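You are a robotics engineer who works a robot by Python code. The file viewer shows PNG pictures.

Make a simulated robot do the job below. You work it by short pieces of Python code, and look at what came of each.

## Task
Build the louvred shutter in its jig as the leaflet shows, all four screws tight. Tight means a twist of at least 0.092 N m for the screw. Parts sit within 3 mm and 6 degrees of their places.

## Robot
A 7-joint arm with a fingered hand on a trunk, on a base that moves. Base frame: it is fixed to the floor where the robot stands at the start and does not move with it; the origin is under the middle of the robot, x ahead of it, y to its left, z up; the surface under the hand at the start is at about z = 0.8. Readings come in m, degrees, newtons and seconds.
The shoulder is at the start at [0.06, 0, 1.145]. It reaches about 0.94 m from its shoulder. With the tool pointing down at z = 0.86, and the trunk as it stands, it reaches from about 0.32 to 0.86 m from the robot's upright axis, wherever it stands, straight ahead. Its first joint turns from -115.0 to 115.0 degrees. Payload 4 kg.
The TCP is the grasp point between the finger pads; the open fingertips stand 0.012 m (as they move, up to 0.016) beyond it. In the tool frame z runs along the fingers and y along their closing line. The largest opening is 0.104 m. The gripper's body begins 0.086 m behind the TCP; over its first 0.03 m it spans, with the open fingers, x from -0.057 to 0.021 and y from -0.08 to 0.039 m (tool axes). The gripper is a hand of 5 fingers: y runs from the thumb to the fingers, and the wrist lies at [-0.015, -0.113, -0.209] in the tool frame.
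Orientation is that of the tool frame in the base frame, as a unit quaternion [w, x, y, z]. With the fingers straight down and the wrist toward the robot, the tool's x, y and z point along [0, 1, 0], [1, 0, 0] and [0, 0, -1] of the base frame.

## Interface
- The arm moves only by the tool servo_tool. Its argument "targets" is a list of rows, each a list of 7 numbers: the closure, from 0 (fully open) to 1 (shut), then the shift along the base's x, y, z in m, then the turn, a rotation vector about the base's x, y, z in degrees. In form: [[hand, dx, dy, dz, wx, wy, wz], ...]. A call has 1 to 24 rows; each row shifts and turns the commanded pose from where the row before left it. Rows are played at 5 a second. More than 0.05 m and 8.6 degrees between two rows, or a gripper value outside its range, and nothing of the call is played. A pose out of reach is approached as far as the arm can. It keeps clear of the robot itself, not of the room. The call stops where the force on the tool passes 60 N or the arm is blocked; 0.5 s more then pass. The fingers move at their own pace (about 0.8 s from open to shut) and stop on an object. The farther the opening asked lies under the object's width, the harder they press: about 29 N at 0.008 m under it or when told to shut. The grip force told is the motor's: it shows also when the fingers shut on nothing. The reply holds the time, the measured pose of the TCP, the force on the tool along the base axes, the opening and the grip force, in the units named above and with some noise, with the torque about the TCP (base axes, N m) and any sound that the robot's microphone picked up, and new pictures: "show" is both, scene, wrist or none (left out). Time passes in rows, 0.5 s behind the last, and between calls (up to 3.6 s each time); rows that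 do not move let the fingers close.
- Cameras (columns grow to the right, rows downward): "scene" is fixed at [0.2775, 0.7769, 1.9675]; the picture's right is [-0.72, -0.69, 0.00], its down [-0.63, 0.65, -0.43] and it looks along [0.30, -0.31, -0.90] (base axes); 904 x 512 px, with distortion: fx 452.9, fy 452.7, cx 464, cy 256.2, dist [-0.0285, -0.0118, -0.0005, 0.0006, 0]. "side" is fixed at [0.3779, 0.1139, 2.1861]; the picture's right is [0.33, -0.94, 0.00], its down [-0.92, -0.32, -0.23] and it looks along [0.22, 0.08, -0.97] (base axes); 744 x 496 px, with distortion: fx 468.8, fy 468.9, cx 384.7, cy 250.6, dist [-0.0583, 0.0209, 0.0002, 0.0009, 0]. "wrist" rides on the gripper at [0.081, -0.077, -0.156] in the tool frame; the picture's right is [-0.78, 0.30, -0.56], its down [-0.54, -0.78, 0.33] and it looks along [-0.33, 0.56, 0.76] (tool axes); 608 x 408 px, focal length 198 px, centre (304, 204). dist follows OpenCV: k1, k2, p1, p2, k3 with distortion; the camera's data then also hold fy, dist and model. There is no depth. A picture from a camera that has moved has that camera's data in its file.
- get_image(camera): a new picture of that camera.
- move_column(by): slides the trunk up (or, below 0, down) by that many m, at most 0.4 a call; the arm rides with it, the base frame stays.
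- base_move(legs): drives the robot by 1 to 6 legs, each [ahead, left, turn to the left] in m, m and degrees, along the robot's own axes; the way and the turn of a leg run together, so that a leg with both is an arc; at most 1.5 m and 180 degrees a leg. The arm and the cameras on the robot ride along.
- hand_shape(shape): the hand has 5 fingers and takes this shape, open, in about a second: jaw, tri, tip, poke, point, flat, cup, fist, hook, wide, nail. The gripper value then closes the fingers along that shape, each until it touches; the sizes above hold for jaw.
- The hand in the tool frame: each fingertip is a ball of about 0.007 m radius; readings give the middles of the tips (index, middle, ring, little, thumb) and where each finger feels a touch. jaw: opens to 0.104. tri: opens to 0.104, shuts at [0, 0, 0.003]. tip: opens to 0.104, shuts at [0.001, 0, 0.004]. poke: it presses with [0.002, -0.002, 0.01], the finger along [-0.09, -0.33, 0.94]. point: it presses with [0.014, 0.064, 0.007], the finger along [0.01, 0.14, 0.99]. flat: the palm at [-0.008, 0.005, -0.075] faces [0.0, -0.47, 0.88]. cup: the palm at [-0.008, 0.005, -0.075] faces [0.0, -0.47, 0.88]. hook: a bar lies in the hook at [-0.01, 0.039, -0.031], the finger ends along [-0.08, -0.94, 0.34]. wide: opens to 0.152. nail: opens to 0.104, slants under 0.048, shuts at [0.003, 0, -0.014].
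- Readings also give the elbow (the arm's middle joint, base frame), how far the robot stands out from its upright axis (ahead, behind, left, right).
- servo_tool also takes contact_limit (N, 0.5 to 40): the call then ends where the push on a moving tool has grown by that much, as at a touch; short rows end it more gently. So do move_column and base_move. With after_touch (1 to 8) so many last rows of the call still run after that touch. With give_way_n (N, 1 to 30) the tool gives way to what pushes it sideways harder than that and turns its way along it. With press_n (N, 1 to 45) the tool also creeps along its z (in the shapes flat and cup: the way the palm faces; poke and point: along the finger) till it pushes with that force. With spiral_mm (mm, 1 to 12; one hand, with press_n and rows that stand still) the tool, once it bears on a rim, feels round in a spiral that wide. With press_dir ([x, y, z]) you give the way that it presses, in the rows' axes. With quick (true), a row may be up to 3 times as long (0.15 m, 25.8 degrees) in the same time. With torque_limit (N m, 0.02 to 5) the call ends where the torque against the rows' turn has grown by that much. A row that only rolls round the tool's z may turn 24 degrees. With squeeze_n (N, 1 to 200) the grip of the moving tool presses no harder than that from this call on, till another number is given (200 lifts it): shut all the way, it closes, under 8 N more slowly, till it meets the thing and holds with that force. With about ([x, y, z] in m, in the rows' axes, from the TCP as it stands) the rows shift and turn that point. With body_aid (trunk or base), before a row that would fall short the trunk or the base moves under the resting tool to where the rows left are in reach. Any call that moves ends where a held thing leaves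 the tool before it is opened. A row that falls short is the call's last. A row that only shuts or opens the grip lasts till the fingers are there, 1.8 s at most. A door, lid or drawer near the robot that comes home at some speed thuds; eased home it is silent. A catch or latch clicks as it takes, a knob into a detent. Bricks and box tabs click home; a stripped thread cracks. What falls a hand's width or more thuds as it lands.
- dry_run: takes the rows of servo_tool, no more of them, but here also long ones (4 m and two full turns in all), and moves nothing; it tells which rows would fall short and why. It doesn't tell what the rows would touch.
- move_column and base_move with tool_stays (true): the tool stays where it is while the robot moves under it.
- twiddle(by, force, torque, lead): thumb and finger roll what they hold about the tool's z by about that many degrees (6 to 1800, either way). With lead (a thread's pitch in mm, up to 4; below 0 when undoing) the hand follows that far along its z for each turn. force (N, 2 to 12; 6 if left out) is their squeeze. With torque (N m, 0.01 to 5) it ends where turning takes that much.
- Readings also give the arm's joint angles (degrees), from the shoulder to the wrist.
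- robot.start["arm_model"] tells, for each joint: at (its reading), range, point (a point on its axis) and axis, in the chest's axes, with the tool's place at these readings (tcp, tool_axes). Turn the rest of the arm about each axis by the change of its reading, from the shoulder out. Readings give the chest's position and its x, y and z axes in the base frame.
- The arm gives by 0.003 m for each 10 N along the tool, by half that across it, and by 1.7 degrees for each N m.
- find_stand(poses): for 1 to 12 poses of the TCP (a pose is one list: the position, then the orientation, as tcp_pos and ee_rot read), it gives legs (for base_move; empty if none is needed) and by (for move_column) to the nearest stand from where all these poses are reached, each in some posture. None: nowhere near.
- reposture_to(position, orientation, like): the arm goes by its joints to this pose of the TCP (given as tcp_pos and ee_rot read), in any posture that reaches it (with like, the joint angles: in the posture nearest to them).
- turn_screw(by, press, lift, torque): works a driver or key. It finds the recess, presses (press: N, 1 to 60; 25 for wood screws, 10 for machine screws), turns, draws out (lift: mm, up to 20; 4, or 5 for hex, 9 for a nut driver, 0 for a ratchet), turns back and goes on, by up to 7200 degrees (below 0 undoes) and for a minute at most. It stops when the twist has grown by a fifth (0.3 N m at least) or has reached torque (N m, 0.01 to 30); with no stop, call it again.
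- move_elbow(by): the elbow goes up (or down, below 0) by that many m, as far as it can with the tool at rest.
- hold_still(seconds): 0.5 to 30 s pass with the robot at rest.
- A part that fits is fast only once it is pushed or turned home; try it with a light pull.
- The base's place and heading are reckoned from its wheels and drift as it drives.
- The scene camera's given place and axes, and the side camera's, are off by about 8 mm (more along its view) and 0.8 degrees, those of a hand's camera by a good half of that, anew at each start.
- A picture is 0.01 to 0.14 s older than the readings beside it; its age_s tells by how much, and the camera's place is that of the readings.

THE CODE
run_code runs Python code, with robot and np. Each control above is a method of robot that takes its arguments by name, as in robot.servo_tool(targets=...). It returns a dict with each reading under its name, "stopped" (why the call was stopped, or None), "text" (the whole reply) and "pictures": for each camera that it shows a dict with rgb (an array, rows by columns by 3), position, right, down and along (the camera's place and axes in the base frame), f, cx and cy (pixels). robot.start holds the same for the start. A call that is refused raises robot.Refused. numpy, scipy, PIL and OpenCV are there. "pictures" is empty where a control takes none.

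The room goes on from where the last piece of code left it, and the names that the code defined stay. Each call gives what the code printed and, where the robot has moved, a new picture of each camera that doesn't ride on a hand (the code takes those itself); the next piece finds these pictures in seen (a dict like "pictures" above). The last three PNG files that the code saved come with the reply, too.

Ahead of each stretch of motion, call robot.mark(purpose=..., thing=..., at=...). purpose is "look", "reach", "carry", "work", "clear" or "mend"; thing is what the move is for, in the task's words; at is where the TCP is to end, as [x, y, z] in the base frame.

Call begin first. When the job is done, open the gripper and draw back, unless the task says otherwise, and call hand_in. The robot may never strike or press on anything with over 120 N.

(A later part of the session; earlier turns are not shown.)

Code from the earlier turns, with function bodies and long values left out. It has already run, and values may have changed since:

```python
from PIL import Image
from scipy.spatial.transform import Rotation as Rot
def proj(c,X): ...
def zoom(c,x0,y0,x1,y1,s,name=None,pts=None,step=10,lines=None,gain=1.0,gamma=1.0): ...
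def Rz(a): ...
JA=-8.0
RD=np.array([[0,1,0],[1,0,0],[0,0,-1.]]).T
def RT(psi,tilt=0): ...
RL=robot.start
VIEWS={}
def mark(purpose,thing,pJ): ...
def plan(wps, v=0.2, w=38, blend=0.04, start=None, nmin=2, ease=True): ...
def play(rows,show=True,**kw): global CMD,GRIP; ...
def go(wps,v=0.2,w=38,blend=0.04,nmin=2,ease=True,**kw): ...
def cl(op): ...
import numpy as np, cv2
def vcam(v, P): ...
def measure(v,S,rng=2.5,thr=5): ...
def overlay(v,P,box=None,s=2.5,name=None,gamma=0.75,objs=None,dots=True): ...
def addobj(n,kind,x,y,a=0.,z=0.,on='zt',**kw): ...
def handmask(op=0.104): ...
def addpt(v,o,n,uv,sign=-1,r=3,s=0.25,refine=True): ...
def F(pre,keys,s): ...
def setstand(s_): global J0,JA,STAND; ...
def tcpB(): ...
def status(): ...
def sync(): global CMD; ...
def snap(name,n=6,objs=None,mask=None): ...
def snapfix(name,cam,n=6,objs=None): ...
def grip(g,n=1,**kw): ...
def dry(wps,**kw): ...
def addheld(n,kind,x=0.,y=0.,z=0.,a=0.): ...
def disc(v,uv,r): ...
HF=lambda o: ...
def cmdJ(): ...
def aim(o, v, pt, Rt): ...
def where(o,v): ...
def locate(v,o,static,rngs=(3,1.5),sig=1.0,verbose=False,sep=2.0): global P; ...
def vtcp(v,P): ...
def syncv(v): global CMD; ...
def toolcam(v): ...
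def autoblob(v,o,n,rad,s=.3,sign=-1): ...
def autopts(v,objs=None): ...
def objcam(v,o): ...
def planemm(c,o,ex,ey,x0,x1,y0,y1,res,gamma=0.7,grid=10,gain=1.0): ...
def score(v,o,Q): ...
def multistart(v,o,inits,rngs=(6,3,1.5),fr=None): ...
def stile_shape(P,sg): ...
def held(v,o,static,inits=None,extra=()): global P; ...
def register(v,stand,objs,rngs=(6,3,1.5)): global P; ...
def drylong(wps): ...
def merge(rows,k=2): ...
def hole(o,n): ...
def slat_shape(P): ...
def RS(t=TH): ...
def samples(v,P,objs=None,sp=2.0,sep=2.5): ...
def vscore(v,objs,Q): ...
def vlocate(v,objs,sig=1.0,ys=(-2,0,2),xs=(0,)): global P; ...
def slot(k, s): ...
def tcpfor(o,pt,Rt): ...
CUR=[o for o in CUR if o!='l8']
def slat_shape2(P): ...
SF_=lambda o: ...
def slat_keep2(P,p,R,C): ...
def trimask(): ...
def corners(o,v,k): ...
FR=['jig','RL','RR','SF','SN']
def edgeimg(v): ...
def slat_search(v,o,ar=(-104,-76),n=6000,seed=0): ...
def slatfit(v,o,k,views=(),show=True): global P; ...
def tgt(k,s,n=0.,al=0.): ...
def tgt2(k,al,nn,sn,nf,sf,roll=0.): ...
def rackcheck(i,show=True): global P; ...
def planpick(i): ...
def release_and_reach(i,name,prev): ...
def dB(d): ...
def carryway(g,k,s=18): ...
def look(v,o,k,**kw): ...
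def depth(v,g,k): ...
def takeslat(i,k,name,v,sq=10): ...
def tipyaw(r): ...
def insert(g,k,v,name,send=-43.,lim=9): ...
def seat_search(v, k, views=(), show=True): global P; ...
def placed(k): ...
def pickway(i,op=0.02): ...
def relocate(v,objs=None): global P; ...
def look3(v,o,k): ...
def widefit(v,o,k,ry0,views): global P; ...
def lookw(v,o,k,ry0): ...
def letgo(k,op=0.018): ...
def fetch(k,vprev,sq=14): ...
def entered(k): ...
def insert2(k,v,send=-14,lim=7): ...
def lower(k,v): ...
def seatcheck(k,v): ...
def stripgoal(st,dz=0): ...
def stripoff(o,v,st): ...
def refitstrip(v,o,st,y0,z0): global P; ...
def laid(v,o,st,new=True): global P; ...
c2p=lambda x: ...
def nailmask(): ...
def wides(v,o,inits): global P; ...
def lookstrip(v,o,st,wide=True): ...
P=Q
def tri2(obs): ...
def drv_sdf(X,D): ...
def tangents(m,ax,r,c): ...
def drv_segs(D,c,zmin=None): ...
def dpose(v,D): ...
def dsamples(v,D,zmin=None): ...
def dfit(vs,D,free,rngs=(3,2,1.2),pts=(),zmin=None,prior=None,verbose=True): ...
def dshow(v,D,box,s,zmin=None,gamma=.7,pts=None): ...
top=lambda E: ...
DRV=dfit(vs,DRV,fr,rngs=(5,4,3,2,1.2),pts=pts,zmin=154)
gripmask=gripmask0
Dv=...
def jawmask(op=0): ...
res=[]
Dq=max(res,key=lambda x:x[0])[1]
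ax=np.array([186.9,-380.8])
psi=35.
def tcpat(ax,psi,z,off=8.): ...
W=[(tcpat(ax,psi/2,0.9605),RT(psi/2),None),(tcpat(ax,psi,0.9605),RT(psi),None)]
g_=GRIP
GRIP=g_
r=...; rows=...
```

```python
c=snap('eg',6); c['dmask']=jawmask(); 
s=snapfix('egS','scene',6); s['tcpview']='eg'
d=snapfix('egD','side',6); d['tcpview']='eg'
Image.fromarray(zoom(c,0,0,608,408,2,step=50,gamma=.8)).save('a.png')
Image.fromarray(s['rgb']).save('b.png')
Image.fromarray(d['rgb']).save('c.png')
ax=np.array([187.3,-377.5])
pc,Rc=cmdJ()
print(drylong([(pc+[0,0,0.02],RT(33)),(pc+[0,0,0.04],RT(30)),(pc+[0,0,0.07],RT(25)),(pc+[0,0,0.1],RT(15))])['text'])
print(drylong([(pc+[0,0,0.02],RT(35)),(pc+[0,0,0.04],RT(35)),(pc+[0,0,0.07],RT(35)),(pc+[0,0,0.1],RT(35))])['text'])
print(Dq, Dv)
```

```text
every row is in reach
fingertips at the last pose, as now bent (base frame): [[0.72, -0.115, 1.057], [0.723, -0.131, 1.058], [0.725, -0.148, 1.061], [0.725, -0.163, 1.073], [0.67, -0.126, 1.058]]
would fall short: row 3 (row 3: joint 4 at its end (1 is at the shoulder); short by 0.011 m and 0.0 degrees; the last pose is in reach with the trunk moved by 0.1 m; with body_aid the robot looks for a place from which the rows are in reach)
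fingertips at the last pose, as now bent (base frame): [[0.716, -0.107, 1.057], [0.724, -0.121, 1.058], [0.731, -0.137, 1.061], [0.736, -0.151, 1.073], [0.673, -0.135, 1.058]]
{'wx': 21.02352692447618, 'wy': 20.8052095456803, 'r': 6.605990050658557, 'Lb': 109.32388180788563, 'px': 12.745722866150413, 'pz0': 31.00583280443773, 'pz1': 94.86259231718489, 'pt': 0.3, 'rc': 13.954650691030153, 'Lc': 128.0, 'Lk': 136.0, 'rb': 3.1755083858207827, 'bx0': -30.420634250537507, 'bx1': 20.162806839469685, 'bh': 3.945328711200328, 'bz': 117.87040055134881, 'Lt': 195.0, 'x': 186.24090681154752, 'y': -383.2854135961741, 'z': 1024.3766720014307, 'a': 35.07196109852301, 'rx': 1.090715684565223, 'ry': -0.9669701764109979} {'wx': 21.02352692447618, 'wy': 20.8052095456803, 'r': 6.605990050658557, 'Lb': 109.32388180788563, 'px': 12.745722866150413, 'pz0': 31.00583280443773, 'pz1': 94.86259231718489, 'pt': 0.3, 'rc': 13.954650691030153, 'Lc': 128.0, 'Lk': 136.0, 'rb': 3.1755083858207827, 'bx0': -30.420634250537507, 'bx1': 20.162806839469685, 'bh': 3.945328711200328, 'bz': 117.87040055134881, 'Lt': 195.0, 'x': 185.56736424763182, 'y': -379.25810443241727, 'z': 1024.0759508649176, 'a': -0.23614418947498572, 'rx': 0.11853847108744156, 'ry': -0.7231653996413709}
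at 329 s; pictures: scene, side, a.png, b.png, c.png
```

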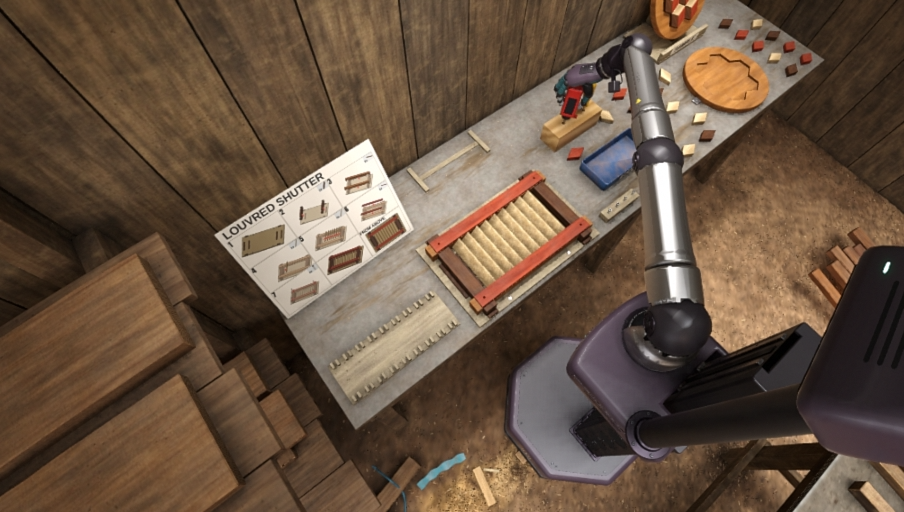

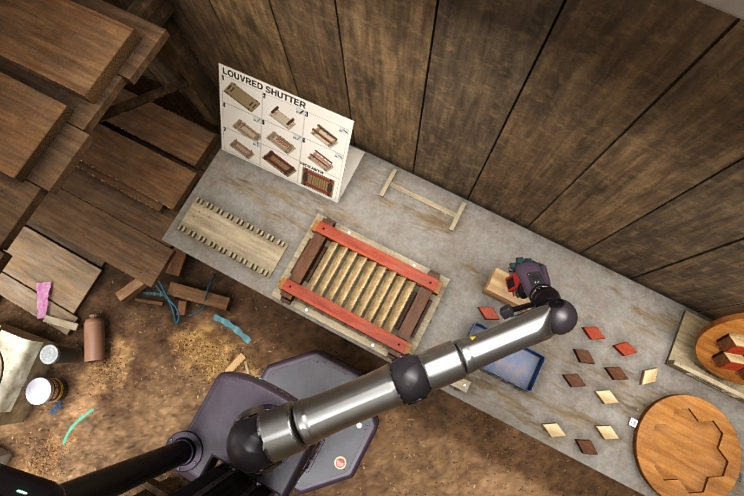

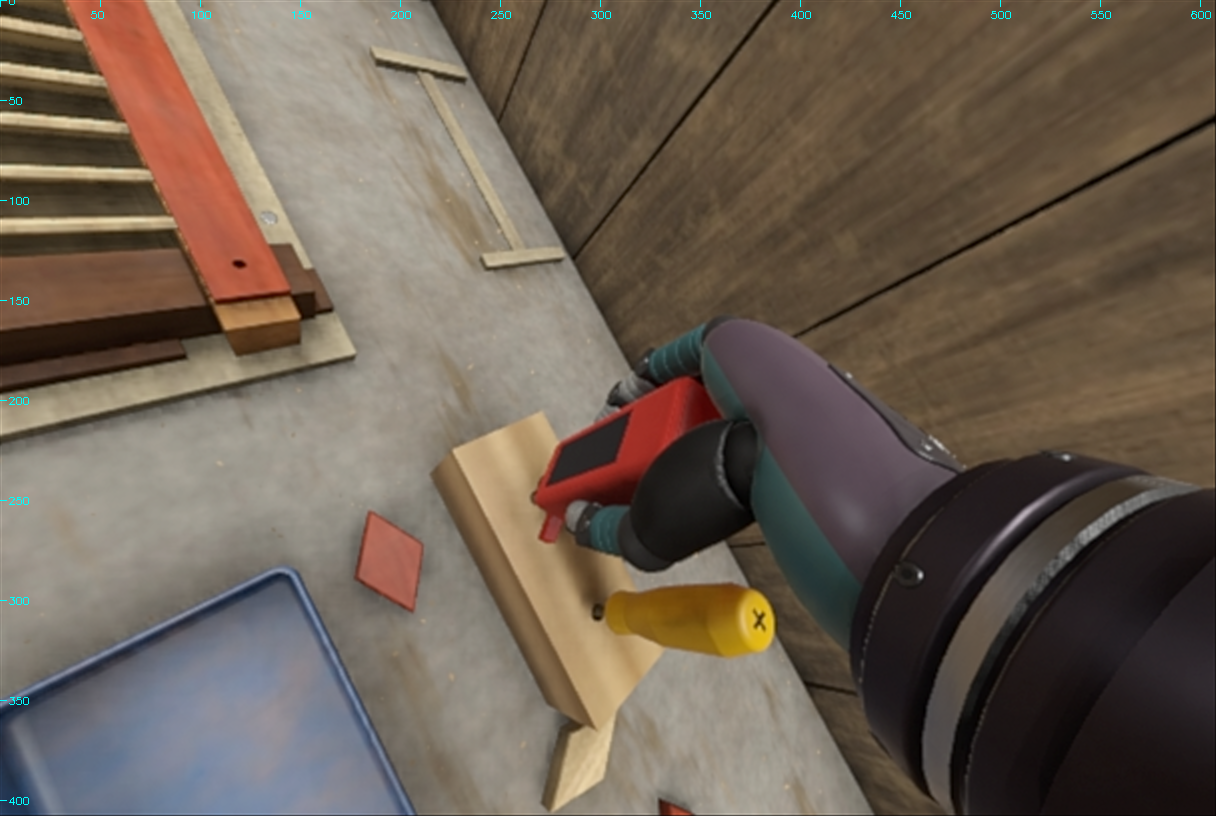

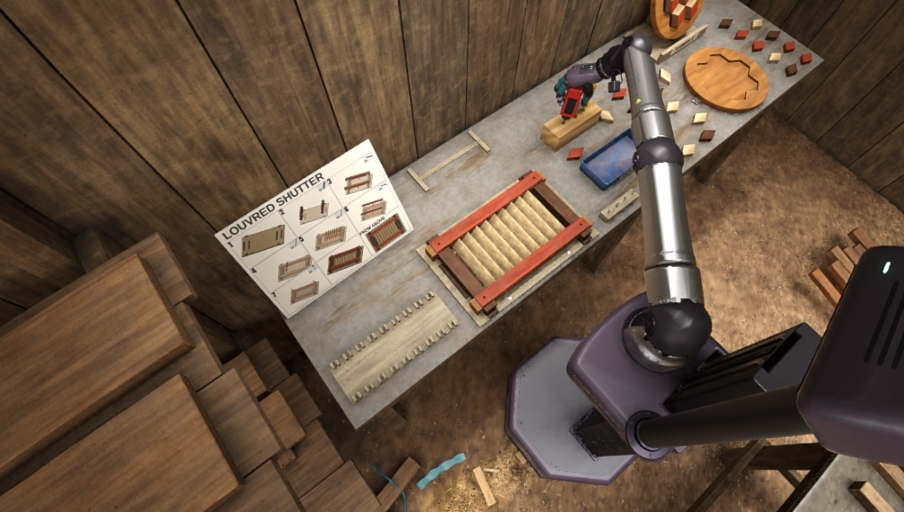

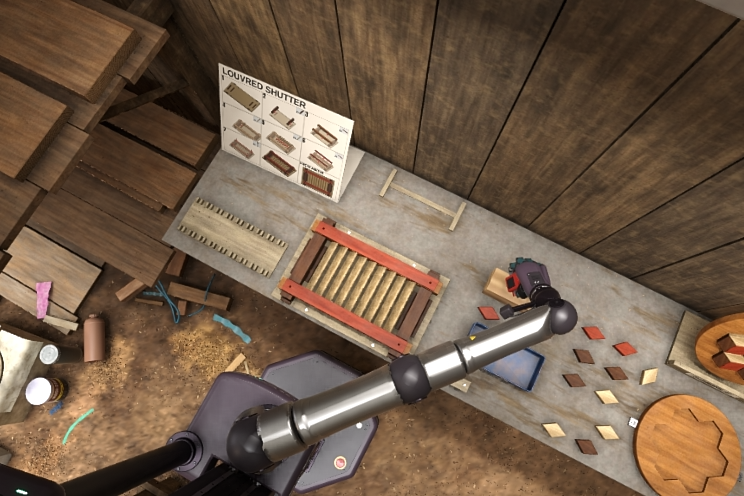

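```python
pc,Rc=cmdJ(); ax=pc[:2]*1000-(Rz(35)@[0,8,0])[:2]; print(ax)
mark('carry','electric driver',tcpat(ax,15,1.045))
r=go([(tcpat(ax,32,0.985),RT(32),1.0),(tcpat(ax,24,1.015),RT(24),1.0),(tcpat(ax,15,1.045),RT(15),1.0)],v=0.07,blend=0.005)
c=snap('eh',8); c['dmask']=jawmask(); 
s=snapfix('ehS','scene',10); s['tcpview']='eh'
d=snapfix('ehD','side',10); d['tcpview']='eh'
Image.fromarray(zoom(c,0,0,608,408,2,step=50,gamma=.8)).save('a.png')
Image.fromarray(zoom(s,530,40,630,160,8,gamma=.8)).save('b.png')
Image.fromarray(zoom(d,470,230,570,330,8,gamma=.8)).save('c.png')
```

```text
[ 186.9 -380.8]
t 331.4 stop None p [0.6996, -0.1217, 1.046] F [0.1, -0.2, -2.7] T [0.02, 0.0, -0.04] op 0.0335 gf 28.9 q [37.2, 64.1, -7.6, 33.3, -138.9, -64.7, 113.6]
   {'touch': [[0.0049, 0.0208, 0.0042], [-0.0109, 0.0212, 0.004], [-0.0238, 0.0224, 0.0011], None, [0.0017, -0.0206, 0.0035]], "joints allow a turn about the tool's z of": [50.0, -10.0]}
   J [ 186.8 -373.7 1045.8] rot(z,y,x) [15.17 -0.17  0.45] true-cmd [ 2.  -0.7  0.8] [ 0.45 -0.17  0.17]
at 331 s; pictures: scene, side, a.png, b.png, c.png
```

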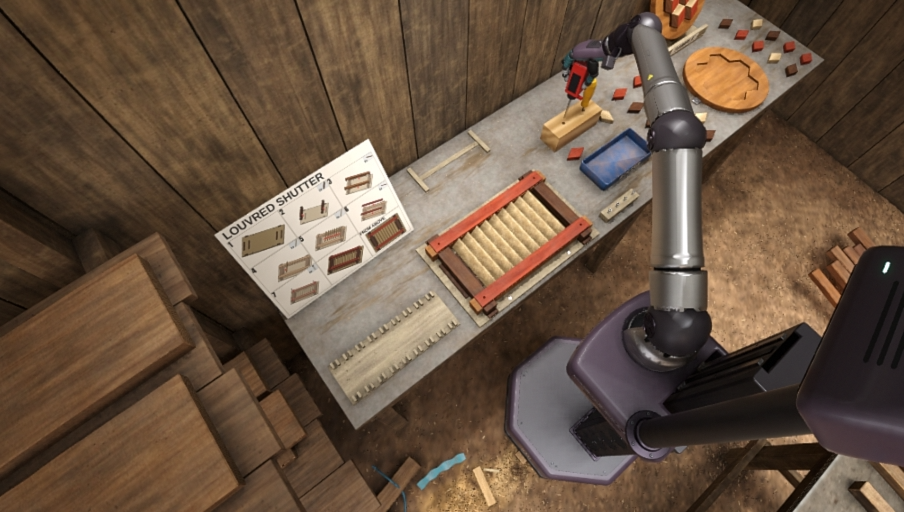

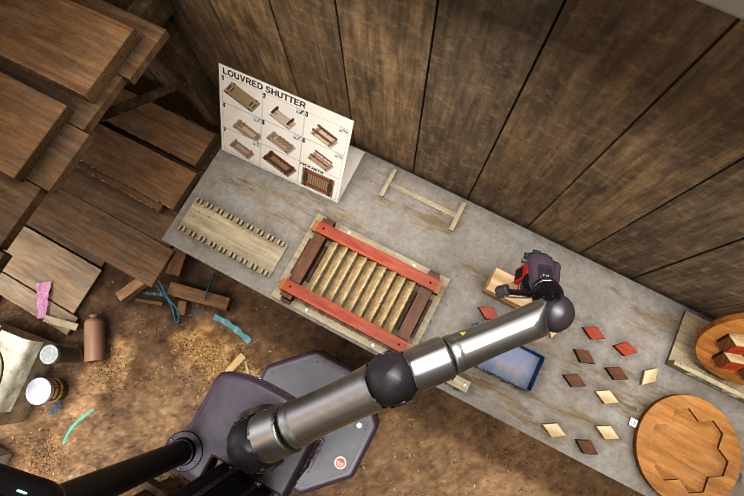

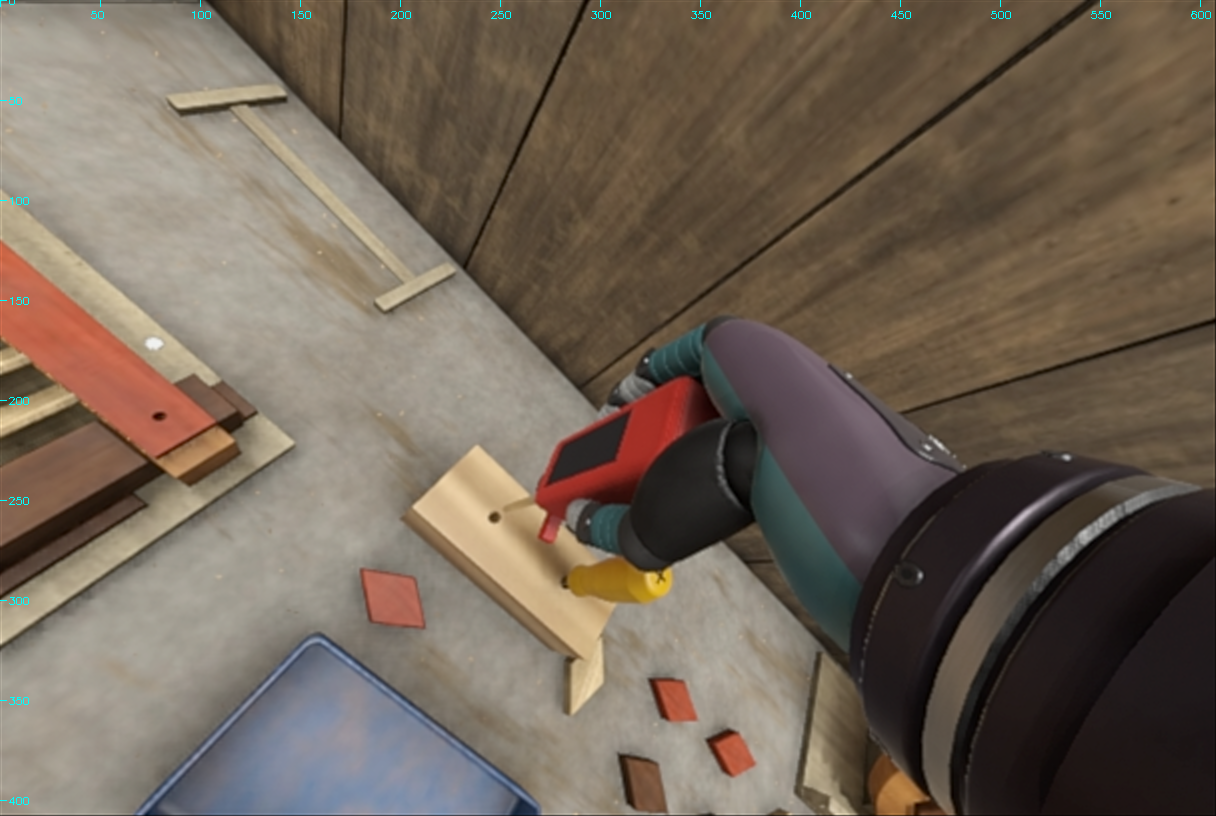

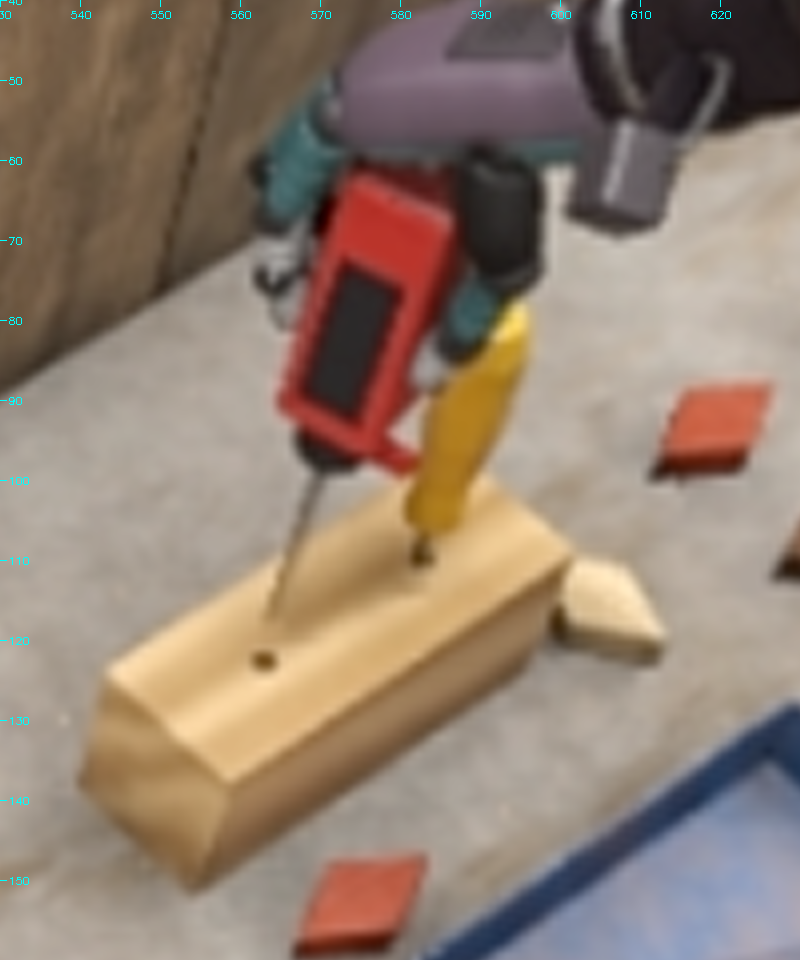

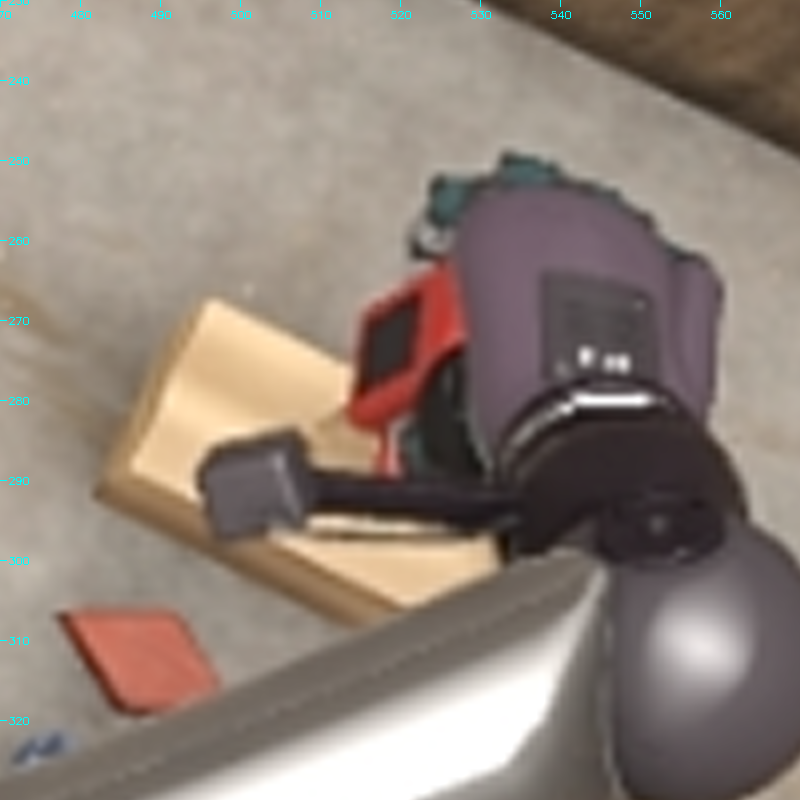

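```python
c=snap('eh',24); c['dmask']=jawmask()
s=snapfix('ehS','scene',24); s['tcpview']='eh'
relocate('eh',FR+['k1','k2'])
print(vtcp('eh',P))
Image.fromarray(zoom(c,235,230,290,280,16,step=5,gamma=1.0)).save('a.png')
Image.fromarray(zoom(s,550,85,590,130,20,step=5,gamma=1.0)).save('b.png')
```

```text
[(344, [-1.2, -0.0, -1.3]), (343, [-1.2, 0.0, -1.3]), (343, [-1.2, -0.0, -1.3]), (344, [-1.2, -0.0, -1.3]), (343, [-1.2, 0.0, -1.3])]
   view off [-1.2  -0.01 -1.26 -0.04  0.05  0.08]
(array([ 185.5829883 , -373.71862965, 1044.5310249 ]), array([[-0.26308733,  0.96476986,  0.00204059],
       [ 0.96475127,  0.26306721,  0.00711518],
       [ 0.00632769,  0.00384058, -0.9999726 ]]))
at 331 s; pictures: a.png, b.png
```

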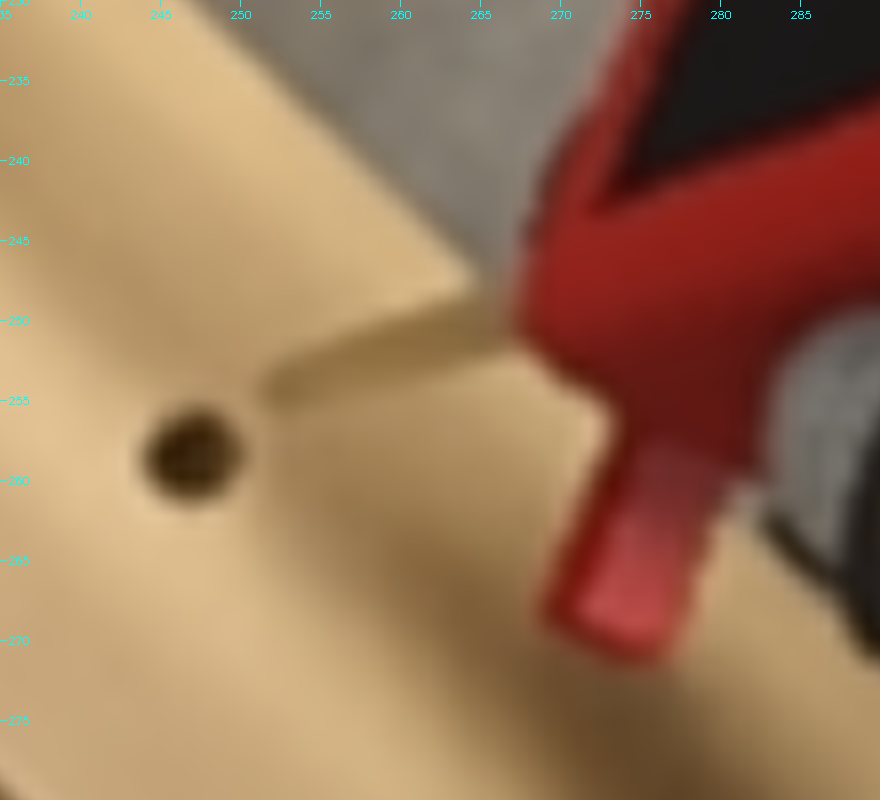

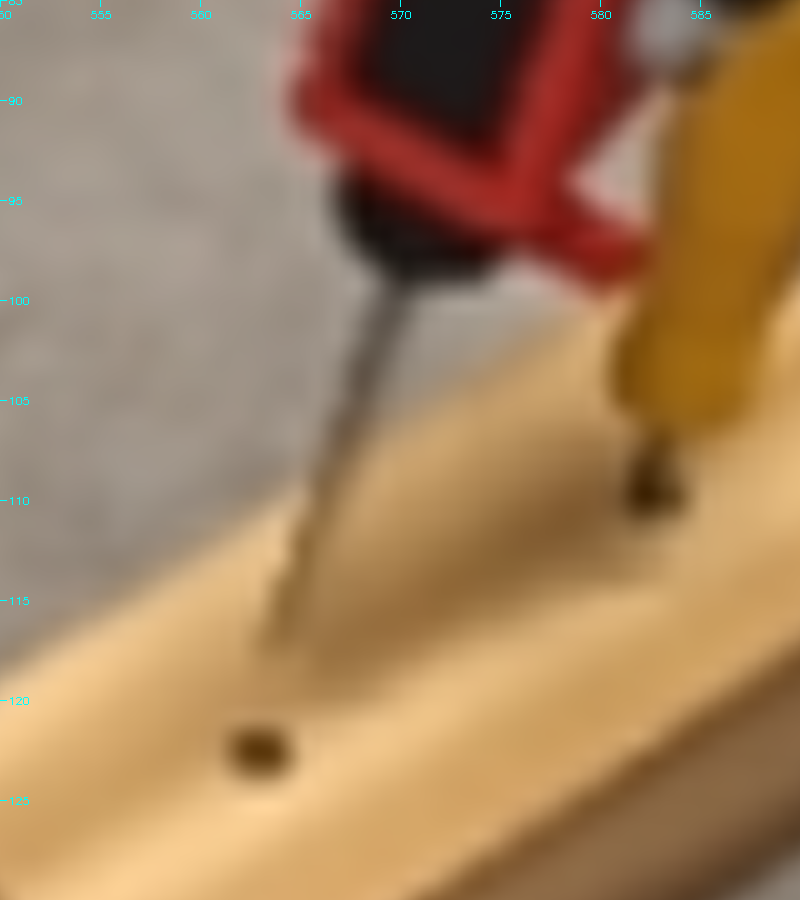

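```python
print('hole',tri2([('eh',(246.9,258.5)),('ehS',(563.0,122.5))]))
print('tip',tri2([('eh',(251.0,254.8)),('ehS',(563.6,118.0))]))
pt,Rt=vtcp('eh',P); Rh=Rt@RD.T
H=dict(DRV,held=True,x=0,y=-8,z=65,a=0,rx=0,ry=0,Lt=220)
fr=dict(x=3,y=3,z=5,a=4,rx=3,ry=3)
H=dfit(['eh'],H,fr,rngs=(4,3,2,1.2),zmin=210)
H2=dfit(['eh','ehS'],H,dict(fr,Lt=10),rngs=(2,1.2,1.2),zmin=210,pts=[('eh',lambda E:[0,0,-E['Lt']],np.array((251.0,254.8)),.7),('ehS',lambda E:[0,0,-E['Lt']],np.array((563.6,118.0)),.7)])
def tipof(v,D):
    p,R=dpose(v,D); return p+R@[0,0,-D['Lt']]
for D_ in (H,H2): print(tipof('eh',D_), Rt.T@(tipof('eh',D_)-pt))
Image.fromarray(dshow('eh',H2,(235,175,375,285),8,zmin=215,pts=proj(vcam('eh',P),tipof('eh',H2)[None]))).save('a.png')
Image.fromarray(dshow('ehS',H2,(550,55,600,130),12,zmin=215,pts=proj(vcam('ehS',P),tipof('eh',H2)[None]))).save('b.png')
```

```text
hole (array([ 187.3 , -378.05,  868.84]), array([ 0.03, -0.07,  0.12,  0.09]))
tip (array([ 189.23, -375.72,  889.5 ]), array([-0.01,  0.01, -0.02, -0.01]))
{'eh': (119, 0.3)}
x=-1.33(0.70)  y=-7.07(0.50)  z=65.14(0.89)  a=0.82(0.23)  rx=0.36(0.14)  ry=-1.45(0.20)
{'eh': (120, 0.3), 'ehS': (103, 0.28)}
x=-0.47(0.20)  y=-7.53(0.15)  z=64.45(0.23)  a=1.07(0.16)  rx=0.51(0.07)  ry=-1.13(0.08)  Lt=223.21(2.12)
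[ 191.43916891 -376.91683286  889.73255914] [ -5.60567472   4.21400847 154.78341934]
[ 191.11347246 -376.8211112   885.80916283] [ -5.45246656   3.90989947 158.70672463]
at 331 s; pictures: a.png, b.png
```

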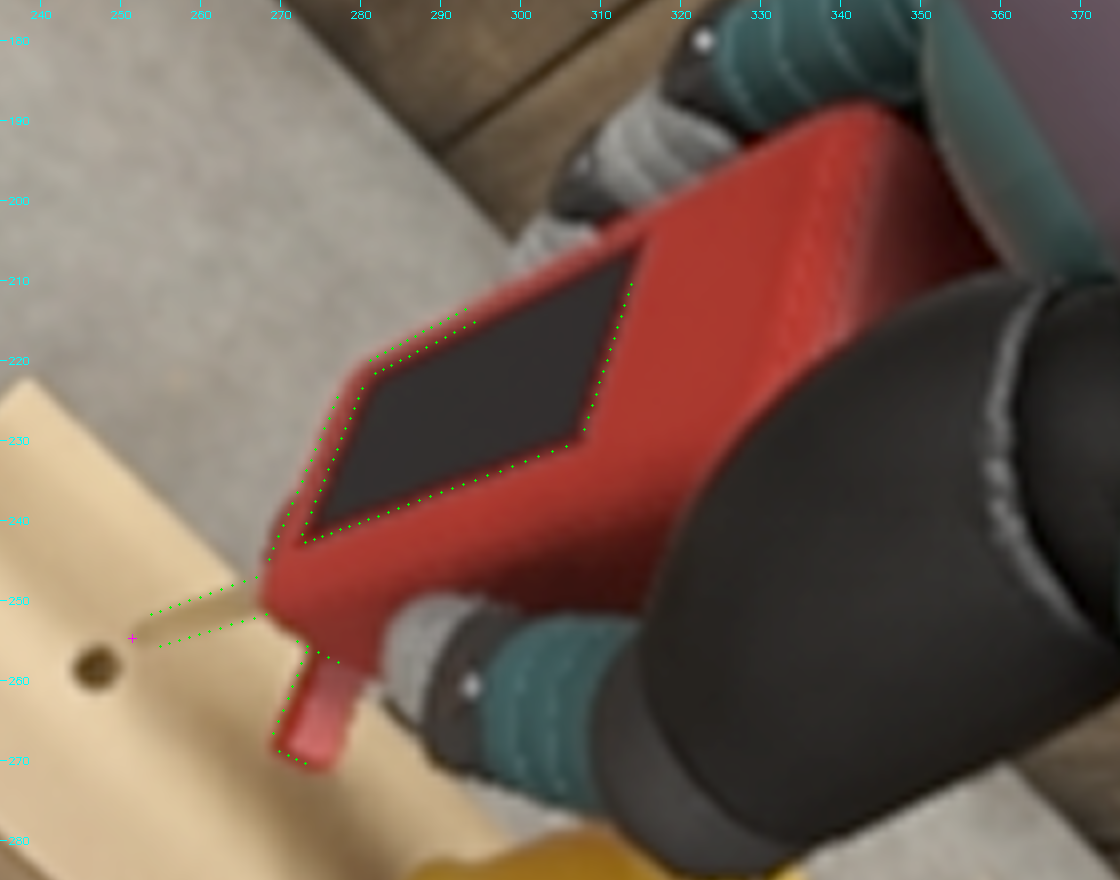

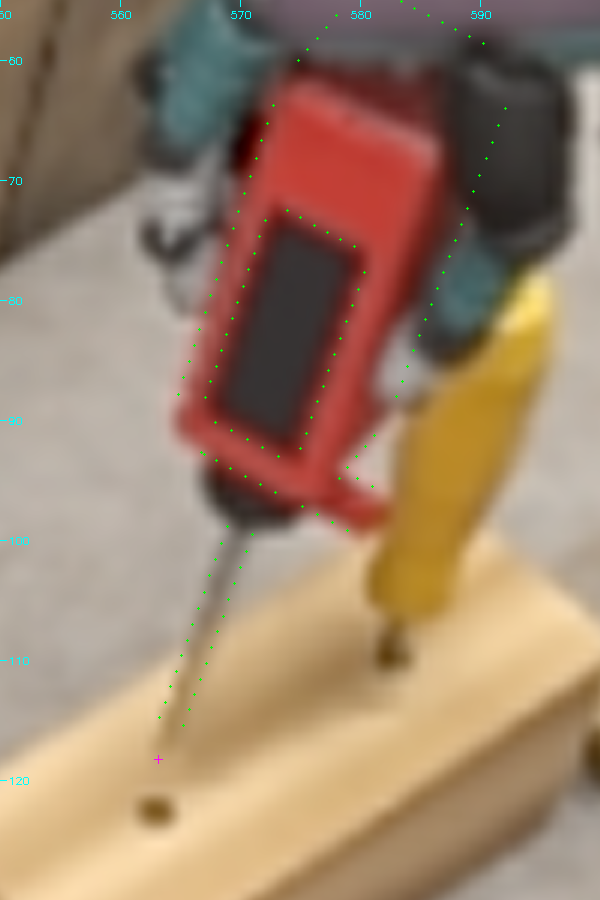

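```python
Image.fromarray(zoom(VIEWS['ehS'],205,130,425,330,5,step=50)).save('a.png')
HD=dict(H2,Lt=222.)
def tipT(D):  # tip and axis in tool frame
    R=Rot.from_euler('ZYX',[D['a'],D['ry'],D['rx']],degrees=True).as_matrix(); p=np.array([D['x'],D['y'],D['z']])
    return RD.T@(p+R@[0,0,-D['Lt']]), RD.T@R
print(tipT(HD))
def drvpose(tip,psi,D=None):
    D=D or HD; t,Rd=tipT(D); R=Rz(psi)@Rd.T   # tool rotation that makes the driver upright at yaw psi
    return (np.array(tip)-R@t)/1000,R
SCR=[np.array(x) for x in[(-113.5,-284.7,839.8),(-112.8,-318.6,839.8),(-112.2,-353.5,839.8),(-112.9,-388.0,839.8)]]
HOL={n:hole(*n) for n in[('k1','L'),('k1','R'),('k2','L'),('k2','R')]}; print(HOL)
for psi in(15,0,-15):
    w=[drvpose((60,-340,900),psi),drvpose(SCR[0]+[0,0,30],psi),drvpose(SCR[0],psi),drvpose(SCR[3],psi),drvpose(SCR[3]+[0,0,70],psi)]
    for n,h in HOL.items(): w+=[drvpose(h+[0,0,55],psi),drvpose(h,psi),drvpose(h+[0,0,55],psi)]
    print(psi,drylong(w)['text'][:400])
```

```text
(array([ -5.46370069,   3.88616618, 157.49828106]), array([[ 0.01868339,  0.99978225, -0.00929417],
       [ 0.99962926, -0.01886306, -0.01963492],
       [-0.01980596, -0.00892388, -0.99976402]]))
{('k1', 'L'): array([ 99.20047053, 174.62268804, 853.42046915]), ('k1', 'R'): array([  98.67780642, -175.98352314,  853.42046915]), ('k2', 'L'): array([-96.73800191, 175.79396319, 853.63325267]), ('k2', 'R'): array([ -98.27180626, -174.80928258,  853.63325267])}
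15 every row is in reach
fingertips at the last pose, as now bent (base frame): [[0.466, 0.124, 1.062], [0.468, 0.108, 1.063], [0.469, 0.092, 1.066], [0.469, 0.076, 1.079], [0.416, 0.115, 1.064]]
0 every row is in reach
fingertips at the last pose, as now bent (base frame): [[0.469, 0.118, 1.062], [0.467, 0.102, 1.063], [0.464, 0.086, 1.066], [0.46, 0.071, 1.079], [0.418, 0.121, 1.064]]
-15 would fall short: row 7, 8 (row 7: joint 7 at its end (1 is at the shoulder); short by 0.055 m and 1.0 degrees; another posture of the arm reaches the last pose; with body_aid the robot looks for a place from which the rows are in reach)
fingertips at the last pose, as now bent (base frame): [[0.47, 0.111, 1.062], [0.464, 0.096, 1.063], [0.457, 0.082, 1.066], [0.449, 0.068, 1.079], [0.422, 0.127,
at 331 s; pictures: scene, side, a.png
```

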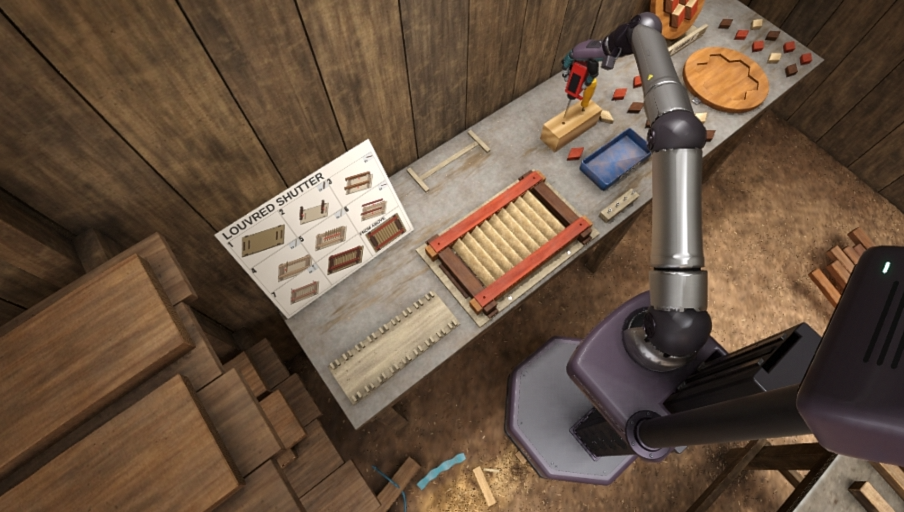

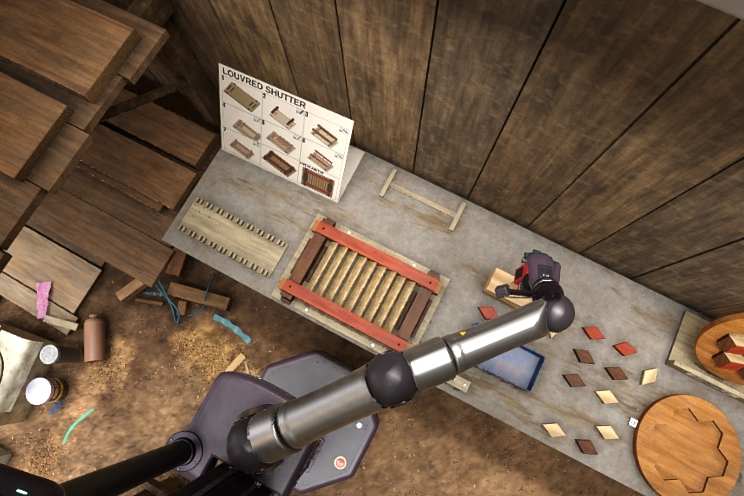

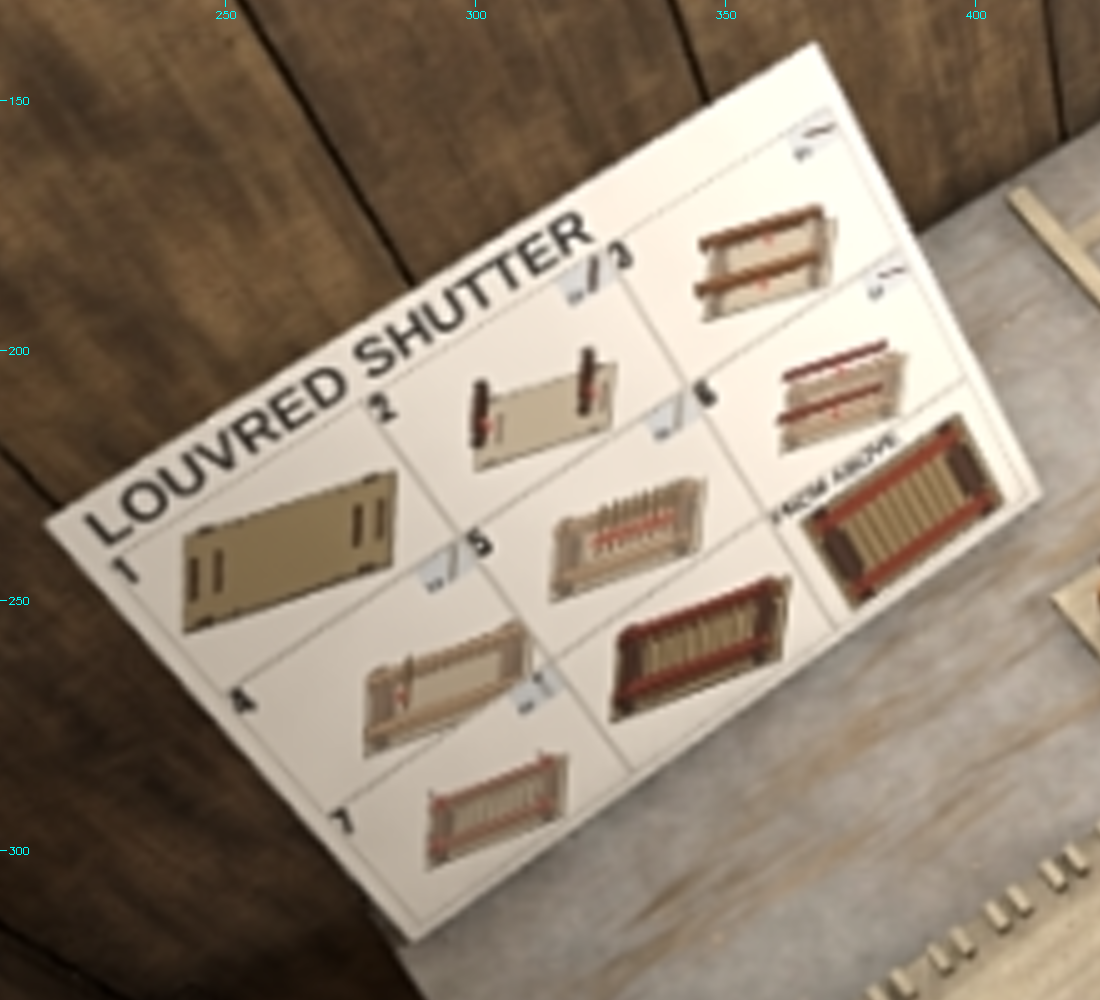

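```python
PSI=16
syncv('eh')
p1,R1=drvpose(SCR[0]+[0,0,11],PSI)
mark('reach','first screw',p1)
r=go([(*drvpose((100,-355,900),PSI),1.0),(*drvpose(SCR[0]+[0,0,45],PSI),1.0),(p1,R1,1.0)],v=0.18,blend=0.04)
def look3(n,k=10):
    c=snap(n,k); c['dmask']=jawmask()
    s=snapfix(n+'S','scene',k); s['tcpview']=n
    d=snapfix(n+'D','side',k); d['tcpview']=n
    return c,s,d
c,s,d=look3('ei',16)
relocate('ei',FR+['k1','k2'])
Image.fromarray(zoom(c,0,0,608,408,2,step=50,gamma=.8)).save('a.png')
Image.fromarray(zoom(c,225,230,290,290,16,step=5)).save('b.png')
u=proj(vcam('eiS',P),SCR[0][None])[0]
Image.fromarray(zoom(s,u[0]-30,u[1]-70,u[0]+40,u[1]+20,10,step=10)).save('c.png')
```

```text
seen-cmd [ 0.75 -0.65 -0.47] [ 0.41 -0.12  0.25]
t 334.9 stop None p [0.412, 0.0112, 1.0089] F [0.0, -0.7, -4.2] T [0.02, 0.0, -0.01] op 0.0331 gf 29.1 q [52.3, 23.1, -4.5, 112.1, -125.8, -45.3, 69.2]
   {'touch': [[0.0059, 0.021, 0.0037], [-0.0116, 0.0206, 0.004], [-0.0248, 0.0221, -0.0001], None, [-0.0008, -0.0213, 0.0032]], "joints allow a turn about the tool's z of": [60.0, -280.0]}
   J [-116.  -279.7 1009.4] rot(z,y,x) [14.49  0.82 -1.07] true-cmd [ 0.  -1.5  1.1] [-0.27 -0.14 -0.44]
    [(417, [-1.4, 0.4, -0.3]), (417, [-1.4, 0.4, -0.3]), (417, [-1.4, 0.4, -0.3]), (417, [-1.4, 0.4, -0.3]), (419, [-1.4, 0.4, -0.3])]
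   view off [-1.43  0.41 -0.27  0.03  0.09  0.09]
at 335 s; pictures: scene, side, a.png, b.png, c.png
```

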